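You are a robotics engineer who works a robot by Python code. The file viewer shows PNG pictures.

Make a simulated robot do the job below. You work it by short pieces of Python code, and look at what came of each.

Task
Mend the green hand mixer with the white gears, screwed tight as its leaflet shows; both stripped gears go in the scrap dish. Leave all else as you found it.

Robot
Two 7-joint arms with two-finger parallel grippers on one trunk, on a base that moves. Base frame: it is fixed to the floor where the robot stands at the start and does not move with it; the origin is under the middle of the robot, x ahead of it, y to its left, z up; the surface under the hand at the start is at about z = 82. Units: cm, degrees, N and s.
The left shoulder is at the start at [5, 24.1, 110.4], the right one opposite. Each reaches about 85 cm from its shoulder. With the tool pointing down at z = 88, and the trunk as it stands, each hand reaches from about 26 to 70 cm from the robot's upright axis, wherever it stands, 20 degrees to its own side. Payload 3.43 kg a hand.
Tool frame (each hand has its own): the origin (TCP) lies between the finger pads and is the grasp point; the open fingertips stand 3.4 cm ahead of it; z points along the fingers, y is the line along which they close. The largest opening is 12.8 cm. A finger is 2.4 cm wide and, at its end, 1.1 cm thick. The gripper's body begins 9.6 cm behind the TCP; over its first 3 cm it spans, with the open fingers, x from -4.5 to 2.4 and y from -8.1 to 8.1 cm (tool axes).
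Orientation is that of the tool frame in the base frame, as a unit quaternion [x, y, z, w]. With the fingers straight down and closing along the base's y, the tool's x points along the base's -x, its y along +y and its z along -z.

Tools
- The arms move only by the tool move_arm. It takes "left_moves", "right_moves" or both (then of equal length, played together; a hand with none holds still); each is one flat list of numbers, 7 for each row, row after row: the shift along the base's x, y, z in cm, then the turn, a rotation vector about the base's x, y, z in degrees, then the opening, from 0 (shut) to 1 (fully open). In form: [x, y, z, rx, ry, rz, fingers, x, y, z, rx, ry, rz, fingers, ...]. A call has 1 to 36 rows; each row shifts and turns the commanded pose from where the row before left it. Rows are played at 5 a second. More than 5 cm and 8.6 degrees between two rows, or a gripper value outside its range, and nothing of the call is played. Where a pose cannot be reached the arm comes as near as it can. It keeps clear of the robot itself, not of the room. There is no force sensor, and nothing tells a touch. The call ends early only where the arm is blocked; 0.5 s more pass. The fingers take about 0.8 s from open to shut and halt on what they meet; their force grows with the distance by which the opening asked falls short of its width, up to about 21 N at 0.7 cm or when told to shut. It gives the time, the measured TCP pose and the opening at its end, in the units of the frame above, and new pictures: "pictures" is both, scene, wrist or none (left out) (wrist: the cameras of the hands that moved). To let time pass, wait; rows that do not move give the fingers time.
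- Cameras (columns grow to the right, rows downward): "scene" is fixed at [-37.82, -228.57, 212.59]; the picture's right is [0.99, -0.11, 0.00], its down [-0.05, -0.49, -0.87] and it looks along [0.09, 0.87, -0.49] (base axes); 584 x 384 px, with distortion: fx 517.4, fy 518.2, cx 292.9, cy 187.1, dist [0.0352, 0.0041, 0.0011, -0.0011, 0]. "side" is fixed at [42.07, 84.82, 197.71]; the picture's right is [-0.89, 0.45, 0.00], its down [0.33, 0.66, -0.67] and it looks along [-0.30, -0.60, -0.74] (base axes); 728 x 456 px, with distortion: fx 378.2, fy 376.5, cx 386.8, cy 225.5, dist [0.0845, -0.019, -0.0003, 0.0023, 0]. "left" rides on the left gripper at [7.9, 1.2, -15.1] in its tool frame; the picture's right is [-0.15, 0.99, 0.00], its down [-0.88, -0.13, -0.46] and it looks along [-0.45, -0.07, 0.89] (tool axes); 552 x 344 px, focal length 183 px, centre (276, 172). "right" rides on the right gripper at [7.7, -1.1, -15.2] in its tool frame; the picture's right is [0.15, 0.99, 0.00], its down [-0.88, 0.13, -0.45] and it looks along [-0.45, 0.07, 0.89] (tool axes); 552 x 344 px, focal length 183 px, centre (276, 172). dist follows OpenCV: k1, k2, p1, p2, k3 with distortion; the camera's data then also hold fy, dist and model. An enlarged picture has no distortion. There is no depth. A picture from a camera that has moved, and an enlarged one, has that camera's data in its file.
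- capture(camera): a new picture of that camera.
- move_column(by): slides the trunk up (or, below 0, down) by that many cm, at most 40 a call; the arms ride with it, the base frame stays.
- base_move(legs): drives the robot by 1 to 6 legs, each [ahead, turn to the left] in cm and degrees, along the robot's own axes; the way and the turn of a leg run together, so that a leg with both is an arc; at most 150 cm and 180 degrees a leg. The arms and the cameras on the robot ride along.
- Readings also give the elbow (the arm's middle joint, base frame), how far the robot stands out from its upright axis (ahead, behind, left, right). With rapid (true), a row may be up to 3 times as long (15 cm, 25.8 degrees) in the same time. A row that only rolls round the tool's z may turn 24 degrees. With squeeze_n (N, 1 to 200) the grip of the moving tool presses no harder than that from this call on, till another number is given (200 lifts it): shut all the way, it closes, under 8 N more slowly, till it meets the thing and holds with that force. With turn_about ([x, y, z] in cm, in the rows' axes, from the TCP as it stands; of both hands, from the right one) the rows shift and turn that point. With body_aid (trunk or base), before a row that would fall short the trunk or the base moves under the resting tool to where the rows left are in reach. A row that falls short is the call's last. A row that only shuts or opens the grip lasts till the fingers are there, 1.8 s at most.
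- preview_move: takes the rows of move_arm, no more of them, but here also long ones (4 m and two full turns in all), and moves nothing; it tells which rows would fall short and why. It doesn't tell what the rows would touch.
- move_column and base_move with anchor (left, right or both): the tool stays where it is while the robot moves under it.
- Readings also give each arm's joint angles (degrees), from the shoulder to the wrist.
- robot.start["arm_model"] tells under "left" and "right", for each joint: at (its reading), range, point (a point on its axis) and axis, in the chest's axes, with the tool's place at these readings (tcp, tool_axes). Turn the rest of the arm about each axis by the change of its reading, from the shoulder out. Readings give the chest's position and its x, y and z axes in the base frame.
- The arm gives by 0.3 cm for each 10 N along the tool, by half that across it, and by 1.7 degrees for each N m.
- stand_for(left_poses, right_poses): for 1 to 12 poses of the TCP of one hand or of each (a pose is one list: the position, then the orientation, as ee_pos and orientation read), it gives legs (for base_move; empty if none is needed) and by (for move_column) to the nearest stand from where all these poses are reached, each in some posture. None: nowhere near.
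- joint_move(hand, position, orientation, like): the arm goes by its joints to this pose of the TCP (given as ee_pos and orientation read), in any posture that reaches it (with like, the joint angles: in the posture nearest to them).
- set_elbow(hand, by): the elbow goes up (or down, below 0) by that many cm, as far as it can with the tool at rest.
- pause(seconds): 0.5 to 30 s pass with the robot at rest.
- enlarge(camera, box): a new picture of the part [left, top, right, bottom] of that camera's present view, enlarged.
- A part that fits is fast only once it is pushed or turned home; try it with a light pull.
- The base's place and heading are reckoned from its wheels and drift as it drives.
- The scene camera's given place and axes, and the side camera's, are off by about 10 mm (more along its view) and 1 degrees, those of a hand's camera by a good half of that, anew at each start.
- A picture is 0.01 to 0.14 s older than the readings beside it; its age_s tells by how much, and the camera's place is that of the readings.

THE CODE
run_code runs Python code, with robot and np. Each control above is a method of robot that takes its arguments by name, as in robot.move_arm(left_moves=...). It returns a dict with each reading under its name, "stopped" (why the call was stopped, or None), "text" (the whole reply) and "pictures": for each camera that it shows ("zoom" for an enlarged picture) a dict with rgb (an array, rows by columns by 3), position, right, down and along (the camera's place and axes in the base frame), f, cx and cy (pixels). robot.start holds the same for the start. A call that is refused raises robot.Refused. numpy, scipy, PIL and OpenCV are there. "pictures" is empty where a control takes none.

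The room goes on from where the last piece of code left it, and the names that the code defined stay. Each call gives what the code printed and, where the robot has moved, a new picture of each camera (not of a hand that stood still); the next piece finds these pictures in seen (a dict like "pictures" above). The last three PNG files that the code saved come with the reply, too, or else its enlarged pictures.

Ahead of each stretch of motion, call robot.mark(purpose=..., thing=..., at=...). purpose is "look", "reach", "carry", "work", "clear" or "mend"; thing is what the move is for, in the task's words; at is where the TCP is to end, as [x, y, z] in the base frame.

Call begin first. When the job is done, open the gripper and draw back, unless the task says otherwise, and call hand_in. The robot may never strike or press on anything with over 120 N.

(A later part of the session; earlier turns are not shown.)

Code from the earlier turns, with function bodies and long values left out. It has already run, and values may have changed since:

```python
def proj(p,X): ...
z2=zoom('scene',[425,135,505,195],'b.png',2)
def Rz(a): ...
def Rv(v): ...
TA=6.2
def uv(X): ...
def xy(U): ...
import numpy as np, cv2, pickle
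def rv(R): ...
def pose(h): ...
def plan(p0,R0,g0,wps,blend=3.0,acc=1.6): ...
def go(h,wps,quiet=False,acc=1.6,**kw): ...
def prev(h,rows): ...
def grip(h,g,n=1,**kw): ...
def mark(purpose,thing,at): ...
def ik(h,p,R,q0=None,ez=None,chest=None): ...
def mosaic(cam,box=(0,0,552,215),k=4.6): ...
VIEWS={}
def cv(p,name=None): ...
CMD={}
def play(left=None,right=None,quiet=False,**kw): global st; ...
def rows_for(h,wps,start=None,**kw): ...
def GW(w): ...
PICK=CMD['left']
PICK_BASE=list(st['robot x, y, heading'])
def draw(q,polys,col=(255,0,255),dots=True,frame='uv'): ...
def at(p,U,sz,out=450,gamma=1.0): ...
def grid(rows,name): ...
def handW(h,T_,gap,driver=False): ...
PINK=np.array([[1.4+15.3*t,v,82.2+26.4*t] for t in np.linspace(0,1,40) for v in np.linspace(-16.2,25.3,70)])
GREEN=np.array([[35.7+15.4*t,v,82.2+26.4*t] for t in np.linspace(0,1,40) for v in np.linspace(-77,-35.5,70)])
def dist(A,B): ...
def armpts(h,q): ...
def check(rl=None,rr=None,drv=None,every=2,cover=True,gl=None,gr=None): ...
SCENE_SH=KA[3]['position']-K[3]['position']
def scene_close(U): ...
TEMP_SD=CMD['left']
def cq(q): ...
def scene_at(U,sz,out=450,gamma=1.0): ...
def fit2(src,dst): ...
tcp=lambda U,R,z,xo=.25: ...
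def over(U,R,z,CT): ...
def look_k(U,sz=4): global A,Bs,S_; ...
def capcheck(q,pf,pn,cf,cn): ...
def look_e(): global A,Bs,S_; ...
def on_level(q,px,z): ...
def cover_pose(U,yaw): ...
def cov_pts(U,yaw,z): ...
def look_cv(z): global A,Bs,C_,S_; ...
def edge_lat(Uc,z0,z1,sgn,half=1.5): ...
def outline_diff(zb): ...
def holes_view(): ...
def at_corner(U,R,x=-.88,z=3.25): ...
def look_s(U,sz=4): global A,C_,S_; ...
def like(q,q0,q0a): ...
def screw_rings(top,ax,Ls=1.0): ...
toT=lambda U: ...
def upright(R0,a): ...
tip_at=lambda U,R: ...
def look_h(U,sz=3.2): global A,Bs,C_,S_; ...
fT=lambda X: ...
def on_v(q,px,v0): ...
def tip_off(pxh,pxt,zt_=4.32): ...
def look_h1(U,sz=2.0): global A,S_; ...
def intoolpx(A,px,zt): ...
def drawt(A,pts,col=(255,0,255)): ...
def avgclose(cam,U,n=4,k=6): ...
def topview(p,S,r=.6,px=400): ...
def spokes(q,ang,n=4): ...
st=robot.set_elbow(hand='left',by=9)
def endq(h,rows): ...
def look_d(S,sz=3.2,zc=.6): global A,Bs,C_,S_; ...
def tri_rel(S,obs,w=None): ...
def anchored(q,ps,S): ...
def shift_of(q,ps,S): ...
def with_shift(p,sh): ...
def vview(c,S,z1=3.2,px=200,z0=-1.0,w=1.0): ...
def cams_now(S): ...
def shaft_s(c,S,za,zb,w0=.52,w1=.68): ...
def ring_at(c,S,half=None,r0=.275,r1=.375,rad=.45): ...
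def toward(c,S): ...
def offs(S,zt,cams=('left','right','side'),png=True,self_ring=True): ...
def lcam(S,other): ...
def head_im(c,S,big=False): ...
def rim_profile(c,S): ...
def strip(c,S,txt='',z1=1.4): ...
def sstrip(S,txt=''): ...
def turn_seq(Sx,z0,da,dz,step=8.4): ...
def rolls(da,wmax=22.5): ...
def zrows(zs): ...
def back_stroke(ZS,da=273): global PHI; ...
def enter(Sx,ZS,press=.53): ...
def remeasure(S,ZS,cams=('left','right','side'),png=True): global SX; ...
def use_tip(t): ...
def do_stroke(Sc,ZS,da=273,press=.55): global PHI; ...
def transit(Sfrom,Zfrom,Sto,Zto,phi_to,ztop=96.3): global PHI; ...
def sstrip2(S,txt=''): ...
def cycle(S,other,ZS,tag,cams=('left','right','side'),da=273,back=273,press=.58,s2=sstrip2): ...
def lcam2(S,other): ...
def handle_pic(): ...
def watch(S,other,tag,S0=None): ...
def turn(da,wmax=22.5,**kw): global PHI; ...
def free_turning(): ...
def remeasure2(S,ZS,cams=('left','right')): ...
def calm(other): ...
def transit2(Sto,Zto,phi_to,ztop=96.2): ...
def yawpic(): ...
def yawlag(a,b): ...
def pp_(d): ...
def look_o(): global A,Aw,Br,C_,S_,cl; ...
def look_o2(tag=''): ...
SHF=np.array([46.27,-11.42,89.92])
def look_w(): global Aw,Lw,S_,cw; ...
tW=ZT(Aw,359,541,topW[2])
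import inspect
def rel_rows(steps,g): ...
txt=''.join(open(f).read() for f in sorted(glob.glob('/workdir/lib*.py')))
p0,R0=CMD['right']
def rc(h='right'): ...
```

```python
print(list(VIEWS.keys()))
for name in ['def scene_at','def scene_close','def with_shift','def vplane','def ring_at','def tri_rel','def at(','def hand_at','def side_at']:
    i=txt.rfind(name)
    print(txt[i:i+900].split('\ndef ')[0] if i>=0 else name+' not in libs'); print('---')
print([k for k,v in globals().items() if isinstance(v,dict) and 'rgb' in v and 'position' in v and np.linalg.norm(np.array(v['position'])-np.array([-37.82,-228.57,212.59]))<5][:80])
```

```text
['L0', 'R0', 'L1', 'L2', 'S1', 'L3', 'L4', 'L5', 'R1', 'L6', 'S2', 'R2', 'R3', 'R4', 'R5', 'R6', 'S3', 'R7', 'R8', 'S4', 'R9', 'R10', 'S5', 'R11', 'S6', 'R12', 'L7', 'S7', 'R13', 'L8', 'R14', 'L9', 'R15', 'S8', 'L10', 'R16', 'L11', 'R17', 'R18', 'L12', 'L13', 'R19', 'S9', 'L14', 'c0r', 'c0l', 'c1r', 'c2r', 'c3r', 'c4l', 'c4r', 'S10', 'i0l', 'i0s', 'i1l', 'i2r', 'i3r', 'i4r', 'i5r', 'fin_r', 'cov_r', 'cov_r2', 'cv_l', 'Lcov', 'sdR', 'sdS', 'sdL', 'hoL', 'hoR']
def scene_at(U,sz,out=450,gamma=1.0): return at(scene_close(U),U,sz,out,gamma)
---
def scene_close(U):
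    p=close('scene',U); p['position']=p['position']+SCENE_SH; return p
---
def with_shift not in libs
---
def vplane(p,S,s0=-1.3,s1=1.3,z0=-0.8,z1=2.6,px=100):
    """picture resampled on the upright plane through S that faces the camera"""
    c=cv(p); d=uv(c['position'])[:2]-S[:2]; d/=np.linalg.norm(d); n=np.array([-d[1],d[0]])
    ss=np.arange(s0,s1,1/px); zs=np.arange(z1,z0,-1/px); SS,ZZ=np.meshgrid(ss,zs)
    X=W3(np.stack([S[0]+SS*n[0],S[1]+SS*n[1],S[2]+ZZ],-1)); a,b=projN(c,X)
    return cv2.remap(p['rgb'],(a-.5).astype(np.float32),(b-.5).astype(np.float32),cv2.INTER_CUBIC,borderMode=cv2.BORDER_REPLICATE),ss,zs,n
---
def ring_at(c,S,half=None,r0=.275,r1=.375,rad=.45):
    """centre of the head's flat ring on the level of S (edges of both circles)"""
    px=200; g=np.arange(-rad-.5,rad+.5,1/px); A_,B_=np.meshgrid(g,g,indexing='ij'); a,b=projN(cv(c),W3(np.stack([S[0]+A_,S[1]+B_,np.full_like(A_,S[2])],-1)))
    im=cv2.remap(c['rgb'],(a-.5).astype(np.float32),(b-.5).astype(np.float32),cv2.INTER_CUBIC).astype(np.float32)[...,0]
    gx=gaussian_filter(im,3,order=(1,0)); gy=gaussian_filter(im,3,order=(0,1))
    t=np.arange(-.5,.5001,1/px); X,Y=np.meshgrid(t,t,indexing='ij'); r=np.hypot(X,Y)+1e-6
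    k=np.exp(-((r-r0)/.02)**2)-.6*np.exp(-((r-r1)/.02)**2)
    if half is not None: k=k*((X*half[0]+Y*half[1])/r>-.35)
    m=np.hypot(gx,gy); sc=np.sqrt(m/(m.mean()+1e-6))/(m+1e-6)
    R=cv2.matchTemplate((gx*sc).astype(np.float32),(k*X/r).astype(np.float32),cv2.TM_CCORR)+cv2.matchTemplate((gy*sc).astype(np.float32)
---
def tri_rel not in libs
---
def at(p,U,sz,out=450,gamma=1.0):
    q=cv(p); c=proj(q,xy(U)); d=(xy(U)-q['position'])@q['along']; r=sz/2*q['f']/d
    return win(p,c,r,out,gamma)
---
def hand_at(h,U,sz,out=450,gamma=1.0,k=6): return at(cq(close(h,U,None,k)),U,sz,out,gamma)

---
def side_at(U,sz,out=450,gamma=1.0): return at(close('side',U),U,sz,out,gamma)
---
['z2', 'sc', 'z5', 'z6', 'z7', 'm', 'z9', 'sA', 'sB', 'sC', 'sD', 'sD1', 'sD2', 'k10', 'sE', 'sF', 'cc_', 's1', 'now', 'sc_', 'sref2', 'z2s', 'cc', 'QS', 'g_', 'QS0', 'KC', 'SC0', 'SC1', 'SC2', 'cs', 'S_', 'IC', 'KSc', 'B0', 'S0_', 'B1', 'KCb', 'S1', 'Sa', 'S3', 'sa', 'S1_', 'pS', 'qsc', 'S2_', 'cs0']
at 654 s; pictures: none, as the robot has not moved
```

```python
for k in ['S1','S2','S3','S4']:
    v=VIEWS[k]; print(k,type(v), v['rgb'].shape if isinstance(v,dict) else None, np.round(v['position'],1), round(v['f']))
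for k in ['z2','sc','z5','z6','z7','m','z9','sA','sB','sC','sD']:
    v=globals()[k]; print(k,v['rgb'].shape,round(v['f']))
ims=[]
for k in ['z2','sc','z5','z6','z7','m','z9','sA']:
    v=globals()[k]; ims.append({'rgb':cv2.resize(v['rgb'],(480,int(480*v['rgb'].shape[0]/v['rgb'].shape[1])),interpolation=cv2.INTER_AREA)})
grid([ims[:4],ims[4:]],'/workdir/a.png')
```

```text
S1 <class 'dict'> (1220, 1301, 3) [ 42.1  84.8 197.7] 2090
S2 <class 'dict'> (1548, 1301, 3) [ 42.1  84.8 197.7] 2086
S3 <class 'dict'> (652, 731, 3) [ 42.1  84.8 197.7] 2276
S4 <class 'dict'> (652, 731, 3) [ 42.1  84.8 197.7] 2276
z2 (385, 584, 3) 3330
sc (510, 584, 3) 3120
z5 (385, 584, 3) 1735
z6 (385, 584, 3) 954
z7 (385, 584, 3) 1664
m (691, 715, 3) 3128
z9 (385, 584, 3) 1664
sA (385, 583, 3) 3124
sB (385, 583, 3) 3124
sC (450, 583, 3) 3124
sD (385, 584, 3) 7286
at 654 s; pictures: a.png
```

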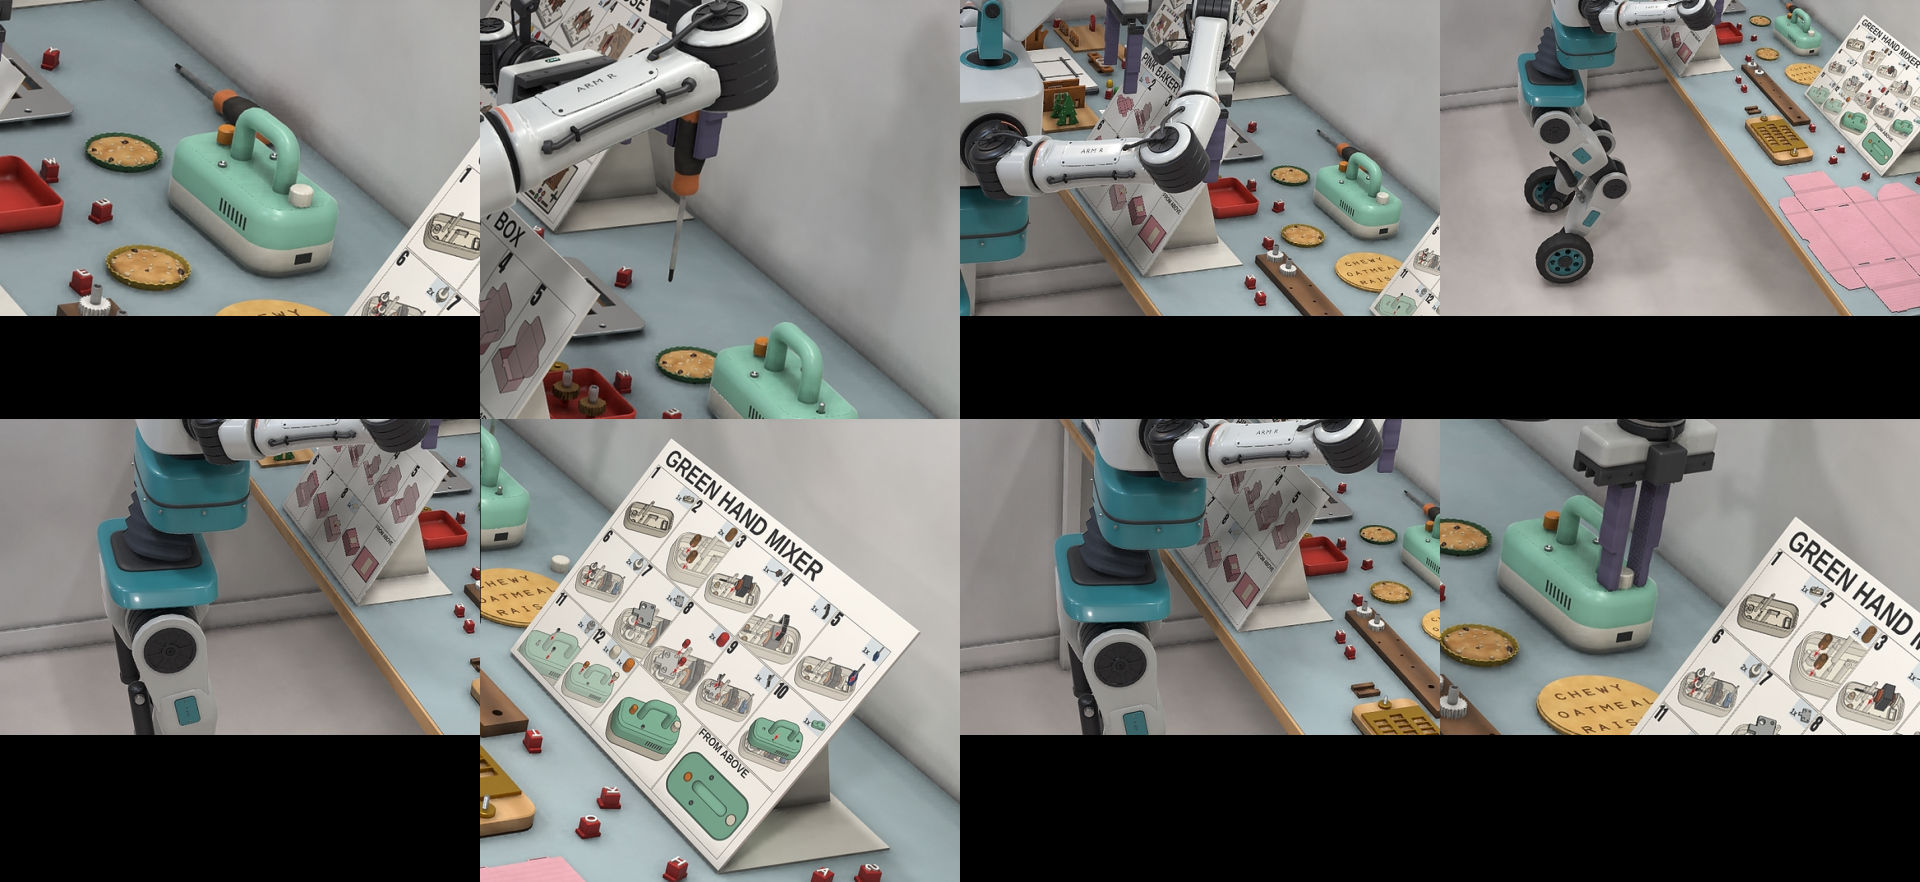

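```python
p0,R0=CMD['right']
zt=Rz(-TA)@R0[:,2]; print('tool z in uv',zt.round(2))
p_un=p0+Rz(TA)@np.array([0,-0.05,0.8])
p_end=p_un-R0[:,2]*6.0+np.array([0,0,1.5])
mark('clear','white knob',p_end)
g=GW(3.4)
rows=np.vstack([rel_rows([(0,-0.025,0.4),(0,-0.025,0.4)],0.0)])
play(right=rows,quiet=True)
print(rc())
grip('right',g,quiet=True)
go('right',[dict(p=p_un-R0[:,2]*2.5+np.array([0,0,.4]),R=R0,g=g,b=1),dict(p=p_end,R=R0,g=g)])
S_=scene_at(SHF+[0,4,.5],22,700,.9)
cw2=cq(mosaic('right',(215,60,345,200),6)|{'cmd':CMD['right']})
Aw=at(cw2,SHF+[0,5,.5],22,700,.9)
grid([[S_,Aw]],'/workdir/a.png')
```

```text
tool z in uv [-0.04  0.58 -0.82]
(array([0.11, 0.05, 0.23]), array([-0.09, -0.45,  0.38]))
right cmd [ 46.48 -16.42  99.3 ] read-cmd [0.26 0.14 0.15] [-0.2  -0.5   0.27] gap 3.44 q [83, 57, -87, 67, -58, 76, -78] elb [ 19. -40. 121.]
t 656.7 chest [-14.2    3.73 123.27]
at 657 s; pictures: scene, right, left, side, a.png
```

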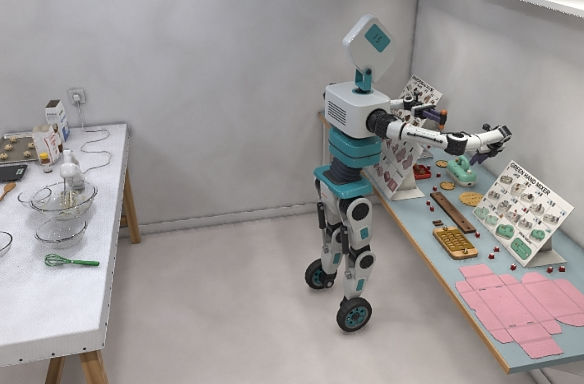

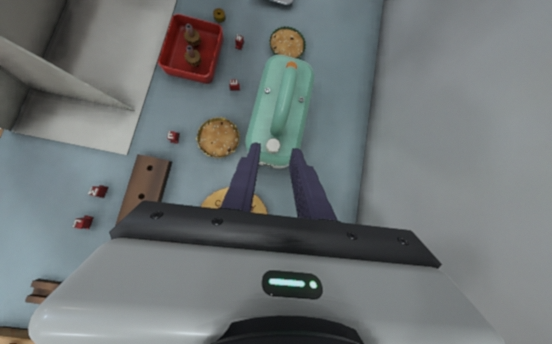

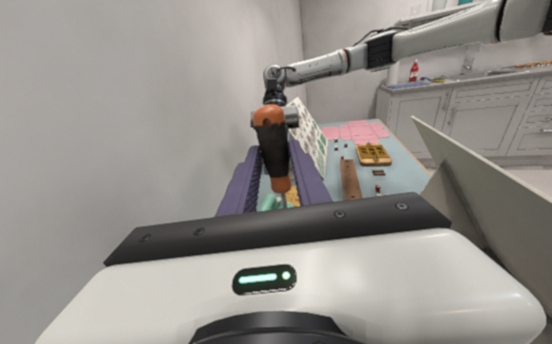

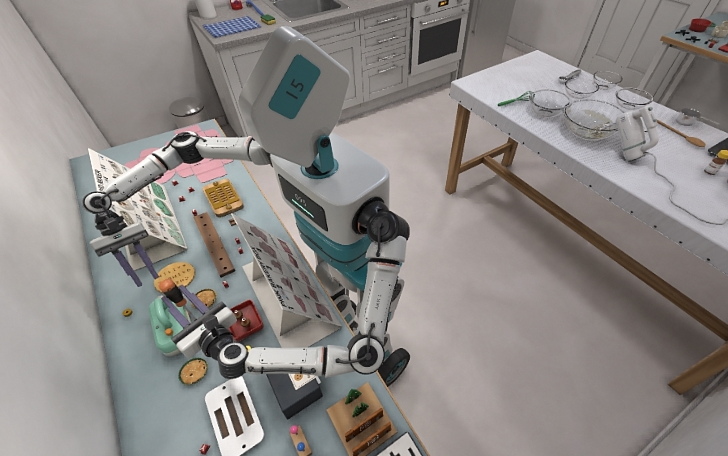

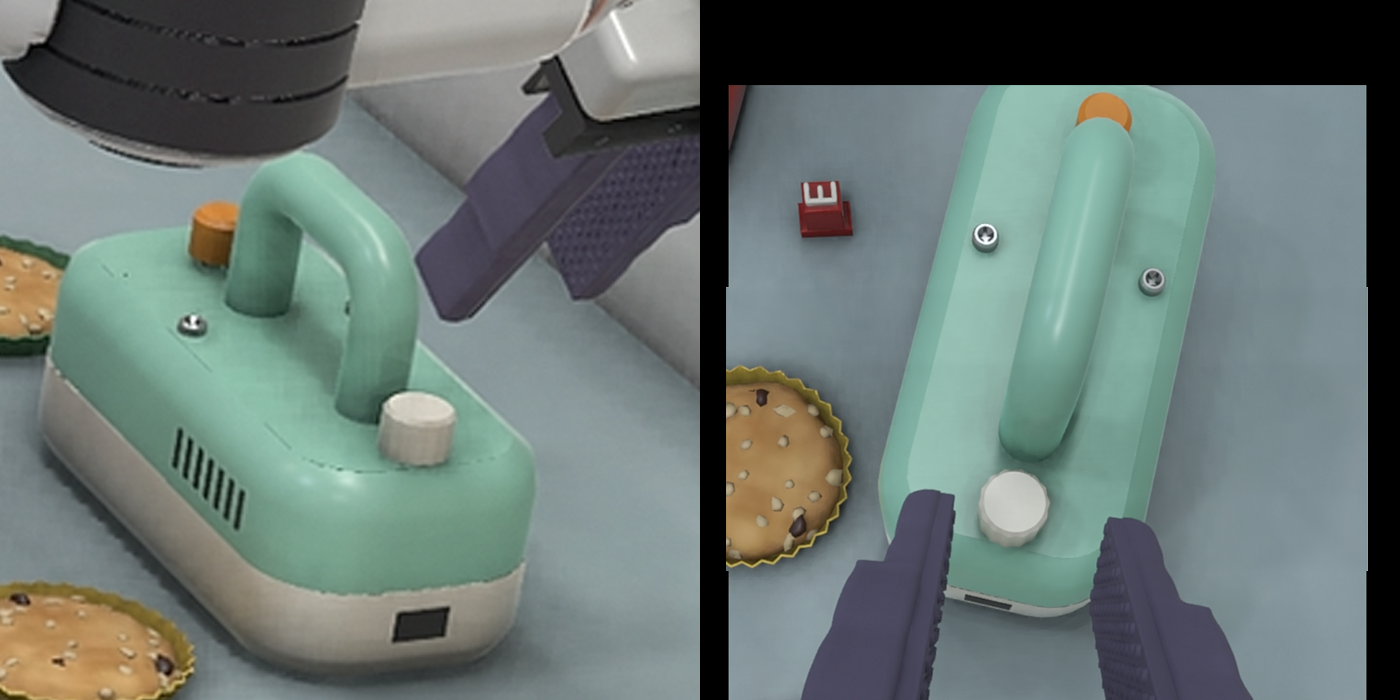

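```python
def mpt(Mc,yaw,loc):
    a=np.radians(yaw); return np.array([Mc[0]+np.cos(a)*loc[0]-np.sin(a)*loc[1], Mc[1]+np.sin(a)*loc[0]+np.cos(a)*loc[1], loc[2]])
Kold=mpt((49.545,-3.275),2.72,(0,-8.95,89.7)); Knew=np.array([46.25,-11.42,89.7])
zo=dict(z2); zo['position']=np.array(z2['position'])+SCENE_SH
now=scene_close(Knew)
A0=at(zo,Kold-[0,0,2],13,950,.9); A1=at(now,Knew-[0,0,2],13,950,.9)
for A in (A0,A1):
    im=A['rgb']=A['rgb'].copy()
    for y in range(0,950,50): cv2.line(im,(0,y),(12,y),(255,0,0),1); cv2.putText(im,str(y),(14,y+4),0,.4,(255,0,0),1)
grid([[A0,A1]],'/workdir/a.png')
```

```text
at 657 s; pictures: a.png
```

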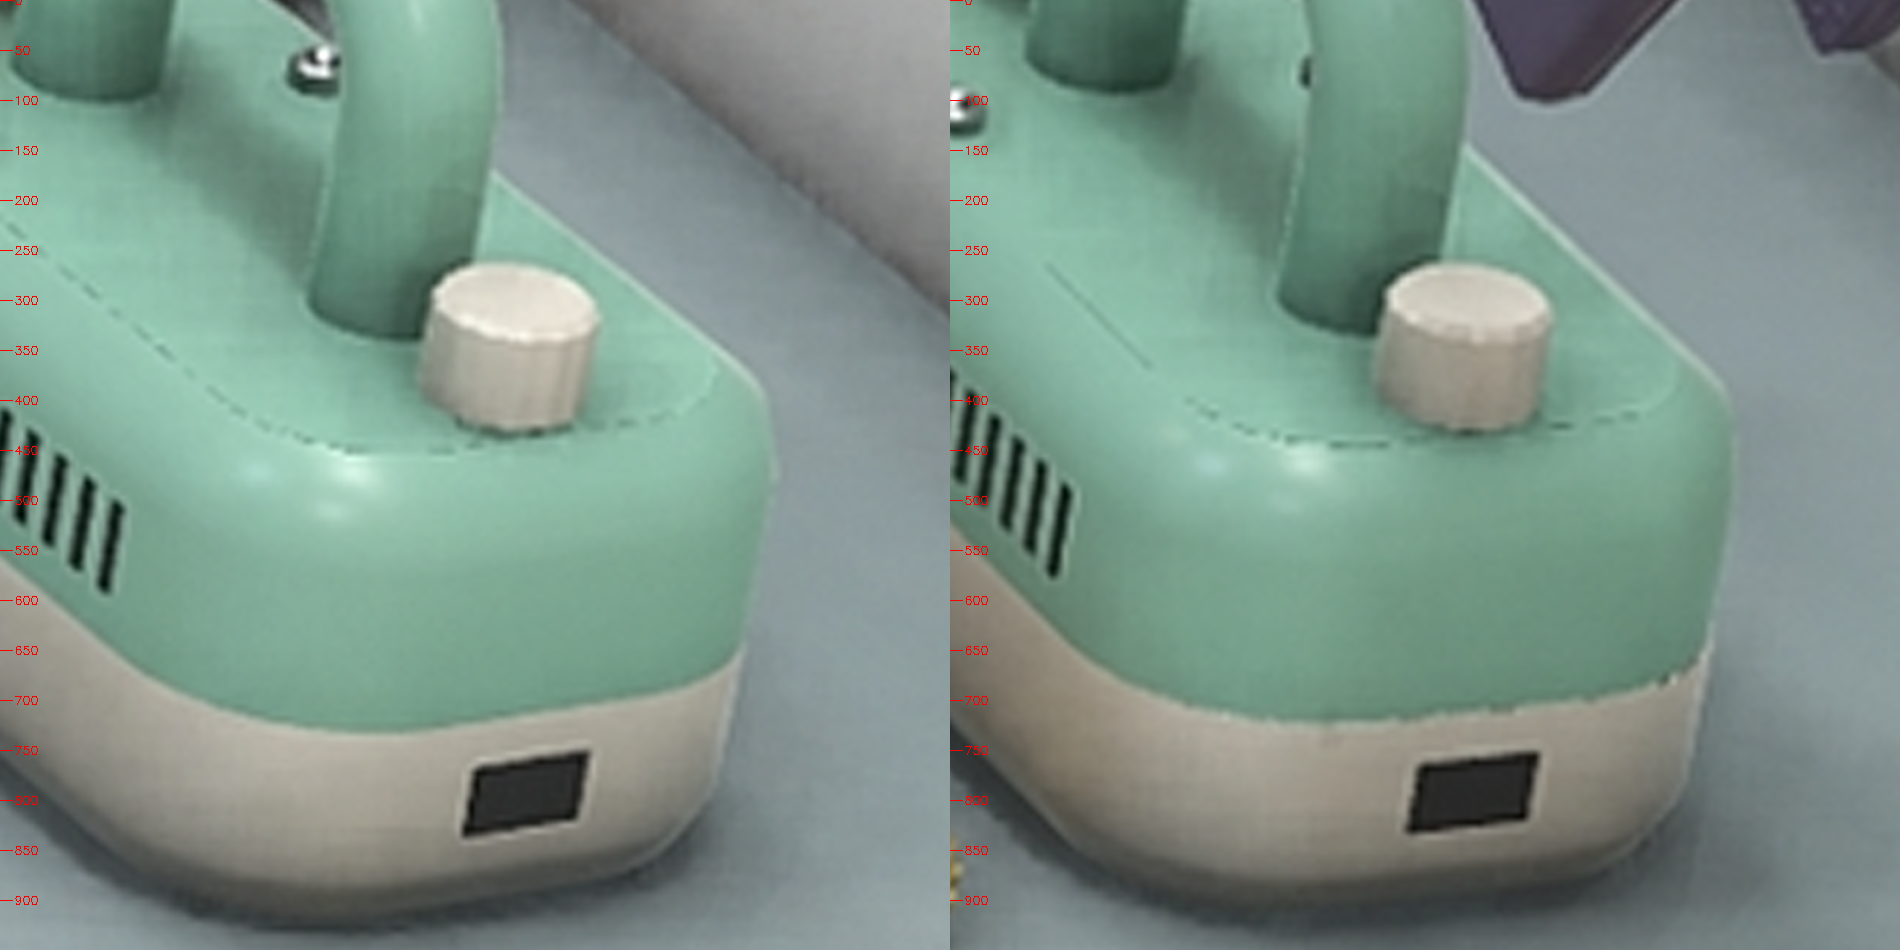

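```python
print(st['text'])
print('PICK',PICK[0],uv(PICK[0]),(Rz(-TA)@PICK[1]).round(3))
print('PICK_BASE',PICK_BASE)
print('TEMP_SD',uv(TEMP_SD[0]),(Rz(-TA)@TEMP_SD[1]).round(3))
print('HAND left',uv(CMD['left'][0]),(Rz(-TA)@CMD['left'][1]).round(3))
from scipy.spatial.transform import Rotation as Rot_
q_=Rot_.from_matrix(PICK[1]).as_quat()
r=robot.stand_for(left_poses=[[float(x) for x in list(PICK[0])+list(q_)]])
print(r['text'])
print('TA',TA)
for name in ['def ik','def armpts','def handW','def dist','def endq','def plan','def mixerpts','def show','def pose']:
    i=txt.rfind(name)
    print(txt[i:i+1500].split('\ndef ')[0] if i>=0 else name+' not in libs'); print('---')
```

```text
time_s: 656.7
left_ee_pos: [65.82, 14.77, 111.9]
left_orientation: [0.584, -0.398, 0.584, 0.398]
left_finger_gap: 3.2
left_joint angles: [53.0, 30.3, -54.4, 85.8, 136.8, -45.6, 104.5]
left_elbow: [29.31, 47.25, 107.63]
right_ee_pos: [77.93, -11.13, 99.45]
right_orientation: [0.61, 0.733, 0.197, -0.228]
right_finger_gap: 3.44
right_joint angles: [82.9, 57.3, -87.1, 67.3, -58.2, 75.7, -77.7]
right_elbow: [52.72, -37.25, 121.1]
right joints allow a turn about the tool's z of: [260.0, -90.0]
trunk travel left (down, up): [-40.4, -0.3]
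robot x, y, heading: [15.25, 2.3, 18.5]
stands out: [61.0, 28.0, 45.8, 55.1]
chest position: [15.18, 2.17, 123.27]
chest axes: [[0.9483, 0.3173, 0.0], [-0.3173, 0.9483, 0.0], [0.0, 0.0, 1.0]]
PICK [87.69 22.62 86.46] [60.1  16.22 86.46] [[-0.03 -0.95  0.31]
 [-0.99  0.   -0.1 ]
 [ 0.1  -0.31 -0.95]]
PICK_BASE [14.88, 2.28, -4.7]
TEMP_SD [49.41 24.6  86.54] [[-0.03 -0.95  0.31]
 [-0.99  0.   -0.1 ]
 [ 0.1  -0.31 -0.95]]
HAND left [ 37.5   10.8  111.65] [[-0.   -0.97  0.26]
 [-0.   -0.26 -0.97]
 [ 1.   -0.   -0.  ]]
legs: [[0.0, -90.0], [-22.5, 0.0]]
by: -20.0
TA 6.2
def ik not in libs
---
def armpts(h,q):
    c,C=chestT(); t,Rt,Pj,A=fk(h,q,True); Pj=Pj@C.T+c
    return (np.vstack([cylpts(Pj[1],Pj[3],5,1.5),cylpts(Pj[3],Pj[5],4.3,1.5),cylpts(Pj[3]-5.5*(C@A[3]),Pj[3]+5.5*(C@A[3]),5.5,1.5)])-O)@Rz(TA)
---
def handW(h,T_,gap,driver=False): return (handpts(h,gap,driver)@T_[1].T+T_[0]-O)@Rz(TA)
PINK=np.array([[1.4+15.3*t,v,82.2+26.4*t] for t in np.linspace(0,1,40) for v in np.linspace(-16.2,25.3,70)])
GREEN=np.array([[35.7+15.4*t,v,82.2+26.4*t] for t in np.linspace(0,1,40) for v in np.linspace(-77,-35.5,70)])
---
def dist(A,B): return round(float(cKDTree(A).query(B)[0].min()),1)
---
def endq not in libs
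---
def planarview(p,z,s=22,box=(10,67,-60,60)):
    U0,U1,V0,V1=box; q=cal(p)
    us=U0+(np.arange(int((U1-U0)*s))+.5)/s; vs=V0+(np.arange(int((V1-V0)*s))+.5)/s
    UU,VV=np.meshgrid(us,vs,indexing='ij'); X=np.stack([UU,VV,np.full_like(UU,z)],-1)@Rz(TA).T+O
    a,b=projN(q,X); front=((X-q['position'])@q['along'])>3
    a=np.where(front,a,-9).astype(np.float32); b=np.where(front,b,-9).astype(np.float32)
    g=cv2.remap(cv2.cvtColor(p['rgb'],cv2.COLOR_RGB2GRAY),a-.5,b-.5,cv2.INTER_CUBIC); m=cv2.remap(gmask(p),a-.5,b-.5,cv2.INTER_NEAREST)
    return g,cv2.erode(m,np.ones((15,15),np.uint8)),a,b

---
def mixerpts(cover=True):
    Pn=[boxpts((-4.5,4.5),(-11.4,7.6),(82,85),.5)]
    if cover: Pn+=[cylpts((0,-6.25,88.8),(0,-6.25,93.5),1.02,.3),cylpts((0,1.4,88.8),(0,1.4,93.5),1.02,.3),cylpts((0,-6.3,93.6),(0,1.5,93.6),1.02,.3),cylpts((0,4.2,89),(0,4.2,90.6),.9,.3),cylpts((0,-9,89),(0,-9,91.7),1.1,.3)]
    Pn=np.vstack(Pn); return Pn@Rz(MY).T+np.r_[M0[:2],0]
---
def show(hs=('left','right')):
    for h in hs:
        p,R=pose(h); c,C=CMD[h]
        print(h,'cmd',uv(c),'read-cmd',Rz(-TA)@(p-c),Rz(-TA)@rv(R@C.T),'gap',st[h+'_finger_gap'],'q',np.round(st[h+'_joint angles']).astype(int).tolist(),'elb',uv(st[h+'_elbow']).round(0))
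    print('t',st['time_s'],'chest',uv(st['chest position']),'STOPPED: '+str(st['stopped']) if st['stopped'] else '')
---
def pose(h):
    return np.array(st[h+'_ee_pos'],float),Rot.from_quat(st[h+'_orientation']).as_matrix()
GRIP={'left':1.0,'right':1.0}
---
at 657 s; pictures: scene, side
```

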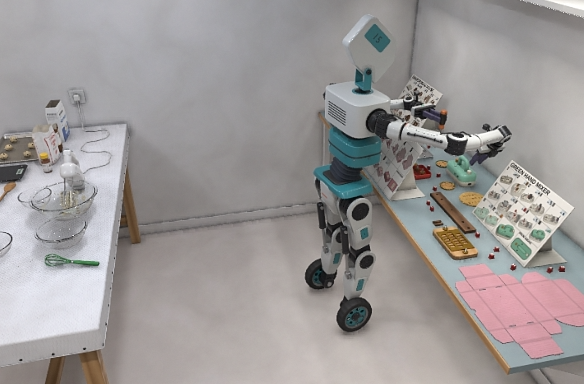

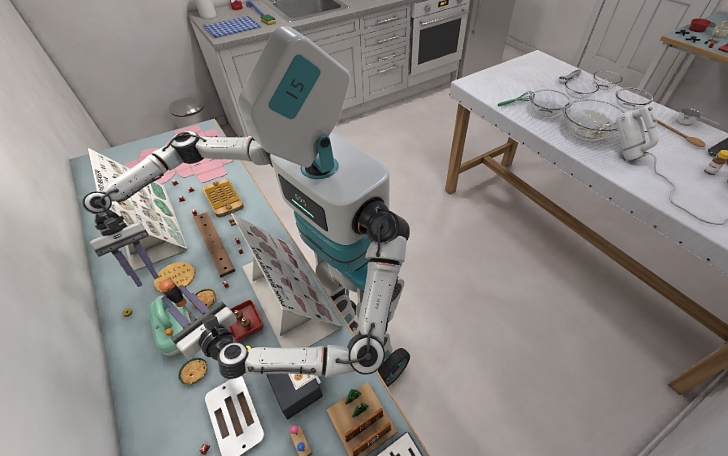

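```python
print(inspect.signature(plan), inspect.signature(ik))
for name in ['def chestT','def plan(','def ik(','def fk(','def handpts']:
    i=txt.rfind(name)
    print(txt[i:i+1600].split('\ndef ')[0] if i>=0 else name+' not in libs'); print('---')
RL0=CMD['left'][1]; RL1=PICK[1]
dR=rv(RL1@RL0.T); print('turn',np.linalg.norm(dR))
Rh=Rv(dR*.5)@RL0
wl=[dict(p=xy((43,19,106)),R=Rh,b=4),dict(p=xy((49,19,98)),R=RL1)]
rl=rows_for('left',wl,acc=1.6)
wr=[dict(p=xy((33,-19,111)),R=CMD['right'][1],g=1.0)]
rr=rows_for('right',wr,acc=1.6)
print(len(rl),len(rr))
q=check(rl,rr,'left',2,gl=3.2)
print(q)
prev('left',rl); prev('right',rr)
```

```text
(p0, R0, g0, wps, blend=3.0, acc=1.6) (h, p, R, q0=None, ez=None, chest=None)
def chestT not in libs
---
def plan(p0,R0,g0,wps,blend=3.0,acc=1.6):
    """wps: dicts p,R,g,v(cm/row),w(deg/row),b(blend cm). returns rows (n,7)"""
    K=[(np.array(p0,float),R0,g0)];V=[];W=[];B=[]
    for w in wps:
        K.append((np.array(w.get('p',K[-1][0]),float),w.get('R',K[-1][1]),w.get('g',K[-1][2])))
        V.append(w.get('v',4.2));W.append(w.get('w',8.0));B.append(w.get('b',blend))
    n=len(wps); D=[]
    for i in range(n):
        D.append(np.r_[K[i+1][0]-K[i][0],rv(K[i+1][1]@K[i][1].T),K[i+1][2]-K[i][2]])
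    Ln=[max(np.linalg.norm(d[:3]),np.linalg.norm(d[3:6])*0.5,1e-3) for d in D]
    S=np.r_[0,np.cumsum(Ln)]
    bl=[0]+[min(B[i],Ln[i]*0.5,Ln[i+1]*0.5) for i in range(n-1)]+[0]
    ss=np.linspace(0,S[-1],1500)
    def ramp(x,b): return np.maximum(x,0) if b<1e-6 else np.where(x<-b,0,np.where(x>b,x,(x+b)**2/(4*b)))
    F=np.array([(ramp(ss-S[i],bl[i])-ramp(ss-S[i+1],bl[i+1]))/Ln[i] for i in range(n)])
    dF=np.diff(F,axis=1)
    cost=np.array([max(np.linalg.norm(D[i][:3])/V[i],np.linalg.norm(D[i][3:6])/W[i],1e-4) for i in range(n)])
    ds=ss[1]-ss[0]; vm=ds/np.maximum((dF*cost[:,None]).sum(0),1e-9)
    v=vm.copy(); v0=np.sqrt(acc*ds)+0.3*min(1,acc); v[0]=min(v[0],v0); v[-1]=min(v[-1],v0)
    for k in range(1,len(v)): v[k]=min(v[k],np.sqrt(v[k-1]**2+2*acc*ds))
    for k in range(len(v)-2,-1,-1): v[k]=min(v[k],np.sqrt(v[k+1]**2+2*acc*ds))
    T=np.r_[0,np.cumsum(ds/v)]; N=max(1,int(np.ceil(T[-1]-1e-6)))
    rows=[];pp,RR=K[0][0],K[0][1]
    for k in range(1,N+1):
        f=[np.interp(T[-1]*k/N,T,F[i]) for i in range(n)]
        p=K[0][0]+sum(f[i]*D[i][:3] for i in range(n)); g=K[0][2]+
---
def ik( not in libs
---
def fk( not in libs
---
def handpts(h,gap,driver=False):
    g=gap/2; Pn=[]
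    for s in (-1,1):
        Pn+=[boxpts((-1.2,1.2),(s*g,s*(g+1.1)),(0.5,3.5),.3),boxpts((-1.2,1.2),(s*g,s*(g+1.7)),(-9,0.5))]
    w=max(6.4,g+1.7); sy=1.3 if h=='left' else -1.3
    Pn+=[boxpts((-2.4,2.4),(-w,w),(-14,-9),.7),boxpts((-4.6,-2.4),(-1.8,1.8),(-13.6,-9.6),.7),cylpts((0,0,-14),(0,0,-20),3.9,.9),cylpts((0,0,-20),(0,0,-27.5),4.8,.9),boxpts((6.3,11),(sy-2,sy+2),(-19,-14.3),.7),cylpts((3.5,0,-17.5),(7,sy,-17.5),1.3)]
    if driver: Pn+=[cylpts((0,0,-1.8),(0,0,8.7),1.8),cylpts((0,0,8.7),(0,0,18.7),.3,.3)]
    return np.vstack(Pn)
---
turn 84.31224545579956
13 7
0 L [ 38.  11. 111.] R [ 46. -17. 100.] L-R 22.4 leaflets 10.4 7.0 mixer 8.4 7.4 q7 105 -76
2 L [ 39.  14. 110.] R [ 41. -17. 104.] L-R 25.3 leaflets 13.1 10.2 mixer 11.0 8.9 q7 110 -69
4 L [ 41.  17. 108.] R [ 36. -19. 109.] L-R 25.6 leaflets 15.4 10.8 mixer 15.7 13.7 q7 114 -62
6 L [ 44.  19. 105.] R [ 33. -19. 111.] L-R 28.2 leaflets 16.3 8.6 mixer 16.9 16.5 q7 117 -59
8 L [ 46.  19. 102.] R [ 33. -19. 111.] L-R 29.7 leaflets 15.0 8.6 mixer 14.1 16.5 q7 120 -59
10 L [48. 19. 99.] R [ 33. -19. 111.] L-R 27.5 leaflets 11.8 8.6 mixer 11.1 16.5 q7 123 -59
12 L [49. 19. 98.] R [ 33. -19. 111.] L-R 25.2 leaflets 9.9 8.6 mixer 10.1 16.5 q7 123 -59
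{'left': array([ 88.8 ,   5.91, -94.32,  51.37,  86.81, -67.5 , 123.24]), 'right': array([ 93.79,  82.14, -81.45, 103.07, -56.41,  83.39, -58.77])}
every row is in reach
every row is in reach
at 657 s; pictures: scene, side
```

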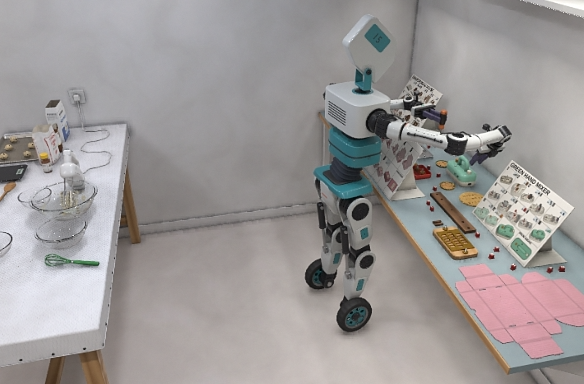

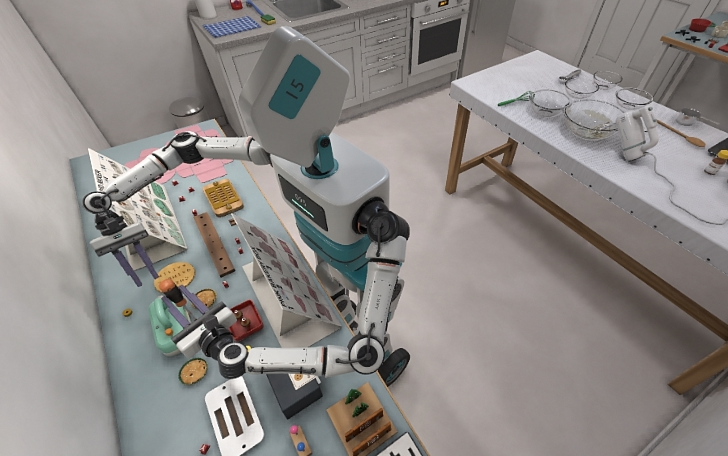

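```python
mark('carry','screwdriver (back to where it lay)',PICK[0])
play(left=rl,right=rr)
print(st['text'])
```

```text
left cmd [49. 19. 98.] read-cmd [ 0.03  0.07 -0.14] [-0.18 -0.11  0.2 ] gap 3.2 q [88, 6, -93, 52, 86, -68, 123] elb [ 15.  36. 122.]
right cmd [ 33. -19. 111.] read-cmd [0.01 0.01 0.27] [-0.19 -0.15  0.22] gap 12.75 q [95, 82, -82, 103, -56, 84, -58] elb [  8. -47. 124.]
t 660.5 chest [-14.19   3.72 123.27] 
time_s: 660.5
left_ee_pos: [76.38, 24.25, 97.86]
left_orientation: [0.729, -0.664, 0.144, -0.082]
left_finger_gap: 3.2
left_joint angles: [88.2, 6.3, -93.3, 51.7, 85.8, -67.7, 123.4]
left_elbow: [40.97, 37.59, 122.29]
right_ee_pos: [64.57, -15.31, 111.27]
right_orientation: [0.611, 0.732, 0.195, -0.23]
right_finger_gap: 12.75
right_joint angles: [94.9, 81.9, -82.2, 103.1, -56.5, 83.6, -58.5]
right_elbow: [43.01, -46.11, 123.95]
left joints allow a turn about the tool's z of: [290.0, -50.0]
right joints allow a turn about the tool's z of: [230.0, -110.0]
trunk travel left (down, up): [-40.4, -0.3]
robot x, y, heading: [15.25, 2.3, 18.5]
stands out: [69.0, 28.0, 32.0, 60.3]
chest position: [15.19, 2.17, 123.27]
chest axes: [[0.9483, 0.3173, -0.0001], [-0.3173, 0.9483, 0.0], [0.0001, 0.0, 1.0]]
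at 661 s; pictures: scene, right, left, side
```

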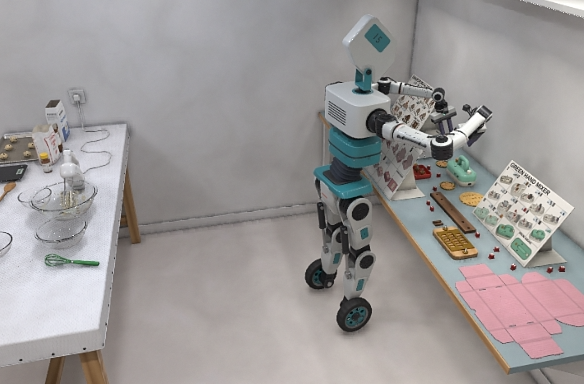

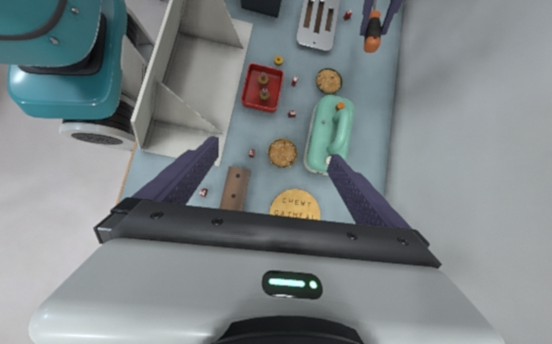

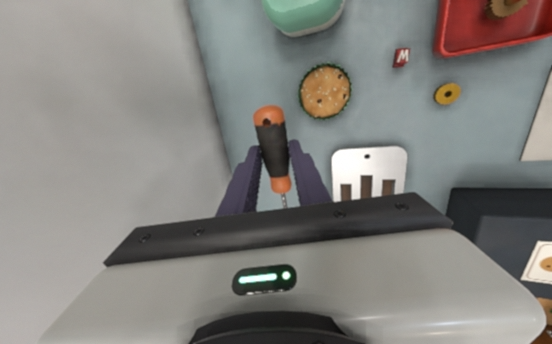

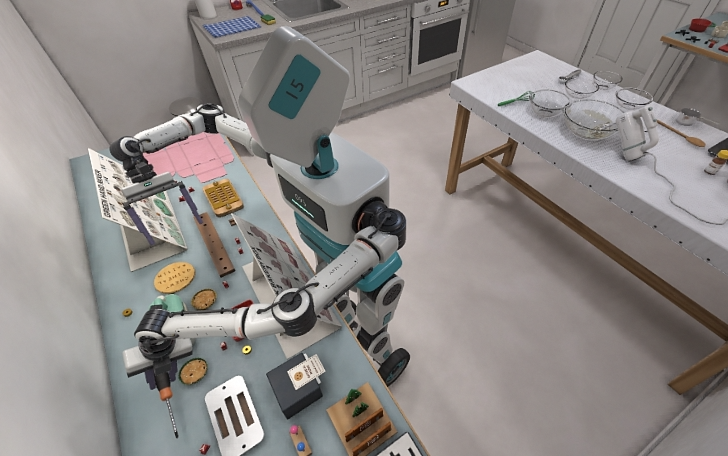

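```python
c0=uv(st['chest position'])
qR=np.array(st['right_joint angles']); AR=np.vstack([handW('right',CMD['right'],12.8),armpts('right',qR)])
for a in (0,-6,-12,-18,-24):
    B=(AR-np.r_[c0[:2],0])@Rz(a).T+np.r_[c0[:2],0]
    print(a,dist(PINK,B),dist(GREEN,B),B[:,2].min().round(1))
print(Rz(90).round(2))
pL,RL=CMD['left']
tipX=pL+RL@np.array([-15.6,0,3.1]); endX=pL+RL@np.array([4.9,0,3.1])
print('model tip',uv(tipX),'end',uv(endX))
midU=uv((tipX+endX)/2)
sd_side=mosaic('side',(120,330,240,456),6)
sd_right=cq(mosaic('right',(330,0,430,80),6)|{'cmd':CMD['right']})
sd_left=cq(mosaic('left',(170,0,500,230),4)|{'cmd':CMD['left']})
sd_scene=scene_close(midU)
A=at(sd_side,midU,30,640); B=at(sd_right,midU,30,640); C=at(sd_scene,midU,30,640)
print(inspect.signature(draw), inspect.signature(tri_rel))
grid([[A,B,C]],'/workdir/a.png')
```

```text
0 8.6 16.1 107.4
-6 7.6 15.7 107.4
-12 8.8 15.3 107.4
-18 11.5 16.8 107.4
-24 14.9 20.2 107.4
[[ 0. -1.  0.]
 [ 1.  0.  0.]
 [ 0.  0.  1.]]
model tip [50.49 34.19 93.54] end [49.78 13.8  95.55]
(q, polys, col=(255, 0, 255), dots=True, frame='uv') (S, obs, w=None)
at 661 s; pictures: a.png
```

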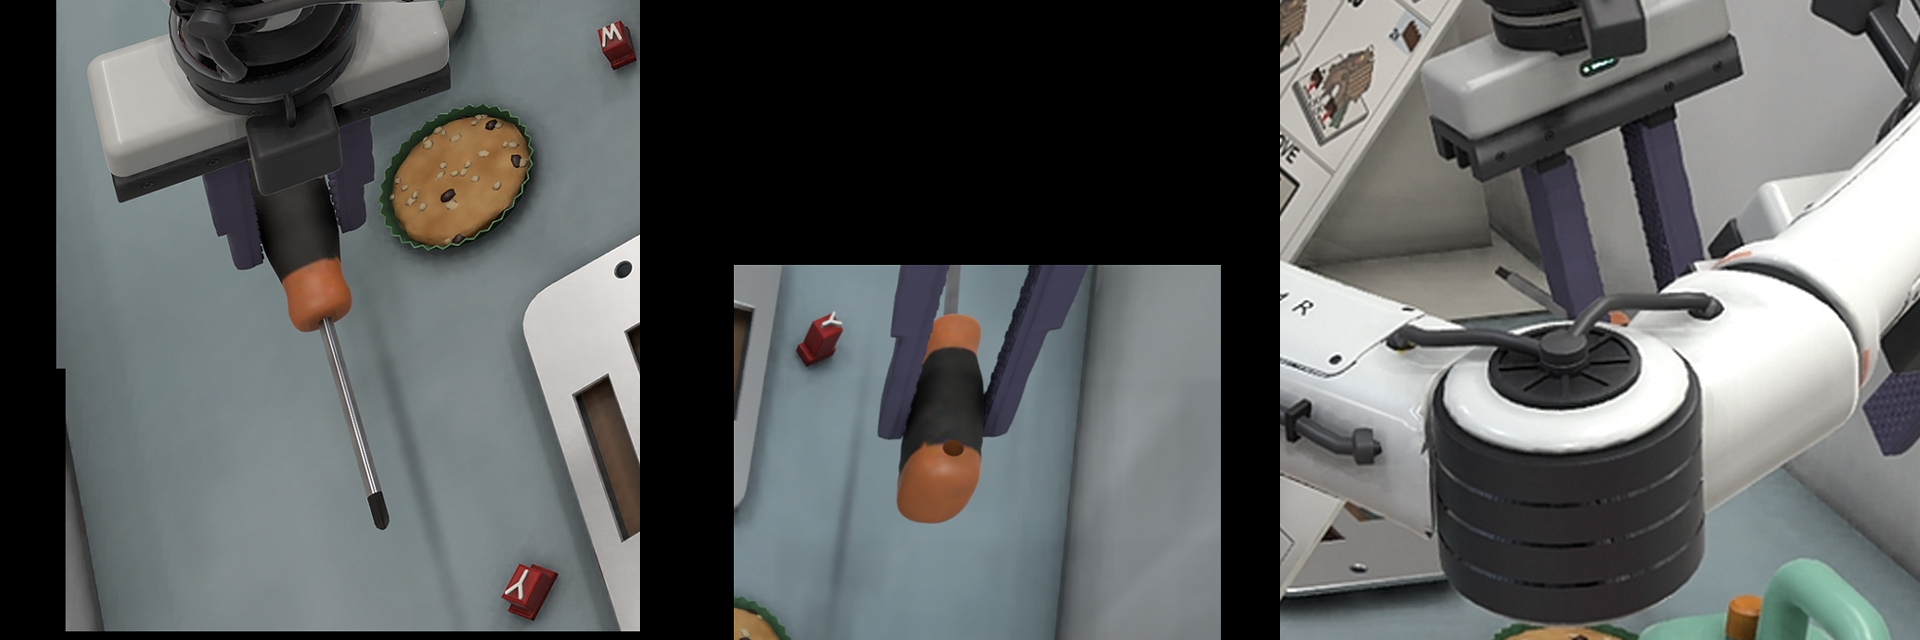

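```python
def ray_(q,px):
    c=cv(q); d=np.array(c['along'])+np.array(c['right'])*(px[0]-c['cx'])/c['f']+np.array(c['down'])*(px[1]-c['cy'])/c['f']
    return np.array(c['position']),d/np.linalg.norm(d)
def tri_(obs):
    A_=np.zeros((3,3)); b_=np.zeros(3); rs=[ray_(q,p) for q,p in obs]
    for o,d in rs: M=np.eye(3)-np.outer(d,d); A_+=M; b_+=M@o
    X=np.linalg.solve(A_,b_); return uv(X),[round(float(np.linalg.norm(np.cross(X-o,d))),2) for o,d in rs]
def onz(q,px,z):
    o,d=ray_(q,px); return uv(o+d*(z-o[2])/d[2])
print('tip',tri_([(A,(383,529)),(C,(217,270))]))
print('model px',proj(cv(A),tipX),proj(cv(C),tipX))
# as found, in the fixed cameras
Gs=np.array([60.97,15.93,83.76])
A0=at(VIEWS['S1'],Gs+[0,5,0],34,640); zo=dict(z2); zo['position']=np.array(z2['position'])+SCENE_SH; C0=at(zo,Gs+[0,5,0],34,640)
L_=at(sd_left,np.array([52,15,84.]),36,640)
grid([[A0,C0,L_]],'/workdir/a.png')
```

```text
tip (array([50.19, 34.07, 92.92]), [0.12, 0.12])
model px [374.39 531.46] [225.74 255.82]
at 661 s; pictures: a.png
```

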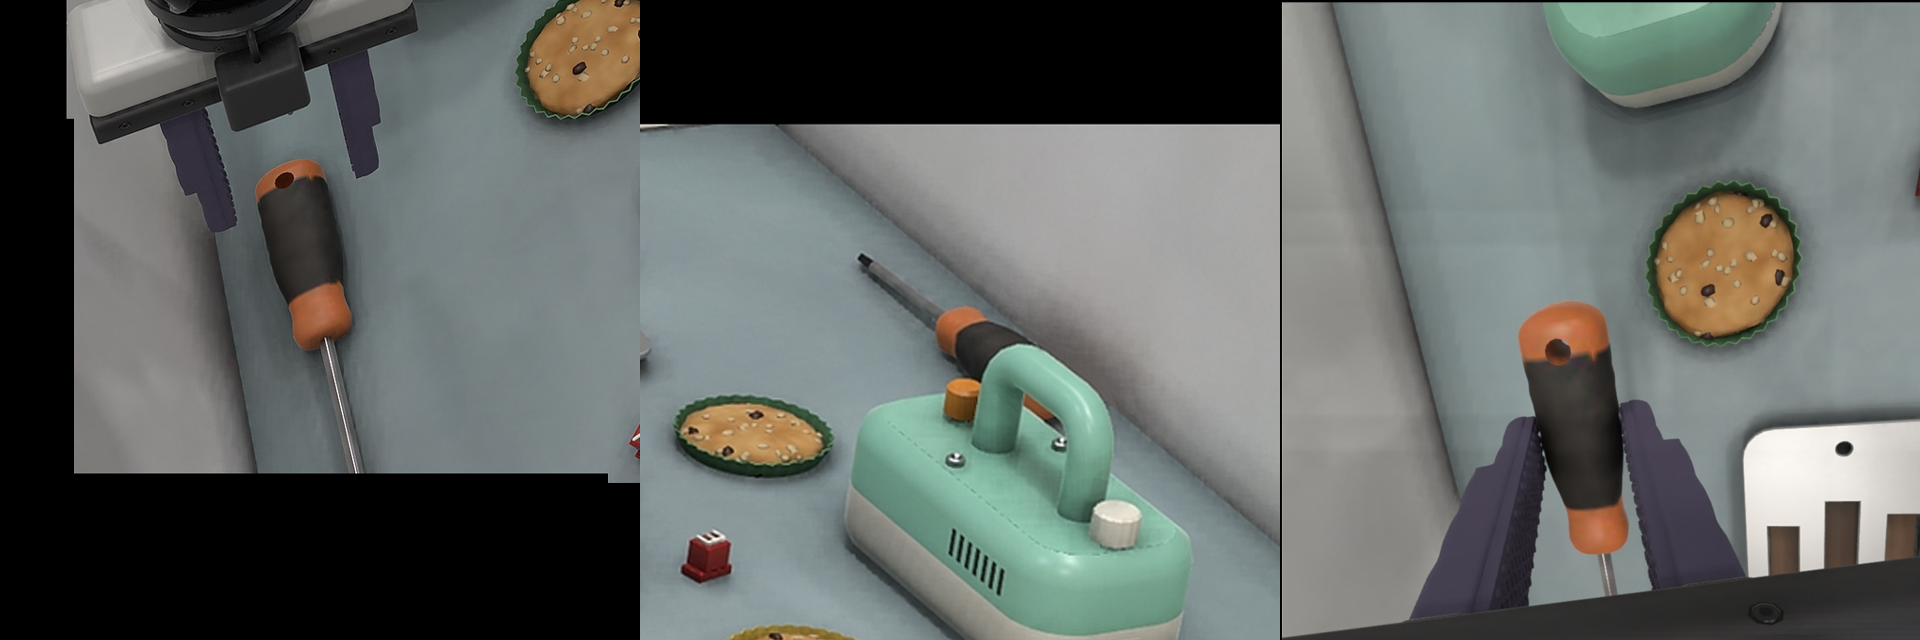

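```python
tip_found=onz(C0,(220,257),81.95); print('as-found tip',tip_found,'end',onz(A0,(288,165),84.0),'collar',onz(A0,(325,337),83.0))
print('now collar',onz(A,(326,319),94.0))
VIEWS['retL']=sd_left; VIEWS['retS']=sd_side
mark('carry','screwdriver (back to where it lay)',PICK[0])
st=robot.base_move(legs=[[0.0,-23.0]],anchor='left')
print(st['text'])
for h in CMD: 
    print(h,'was',uv(CMD[h][0]),'is',uv(pose(h)[0]))
```

```text
as-found tip [61.7  32.89 81.95] end [60.85 11.57 84.  ] collar [61.17 21.55 83.  ]
now collar [50.04 23.8  94.  ]
time_s: 665.0
left_ee_pos: [76.47, 23.99, 97.79]
left_orientation: [0.726, -0.668, 0.143, -0.082]
left_finger_gap: 3.2
left_joint angles: [92.1, 47.3, -98.6, 87.4, 81.0, -66.9, 142.3]
left_elbow: [46.38, 45.09, 123.79]
right_ee_pos: [53.6, -33.34, 111.12]
right_orientation: [0.745, 0.595, 0.237, -0.186]
right_finger_gap: 12.75
right_joint angles: [96.3, 81.8, -83.9, 102.9, -56.2, 83.5, -59.2]
right_elbow: [21.82, -53.03, 123.99]
trunk travel left (down, up): [-40.4, -0.3]
robot x, y, heading: [15.12, 2.1, -4.9]
stands out: [63.1, 28.0, 52.2, 60.3]
chest position: [15.17, 2.17, 123.27]
chest axes: [[0.9965, -0.0839, 0.0001], [0.0839, 0.9965, 0.0], [-0.0001, 0.0, 1.0]]
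left was [49. 19. 98.] is [49.09 18.8  97.79]
right was [ 33. -19. 111.] is [ 20.16 -35.73 111.12]
at 665 s; pictures: scene, right, left, side
```

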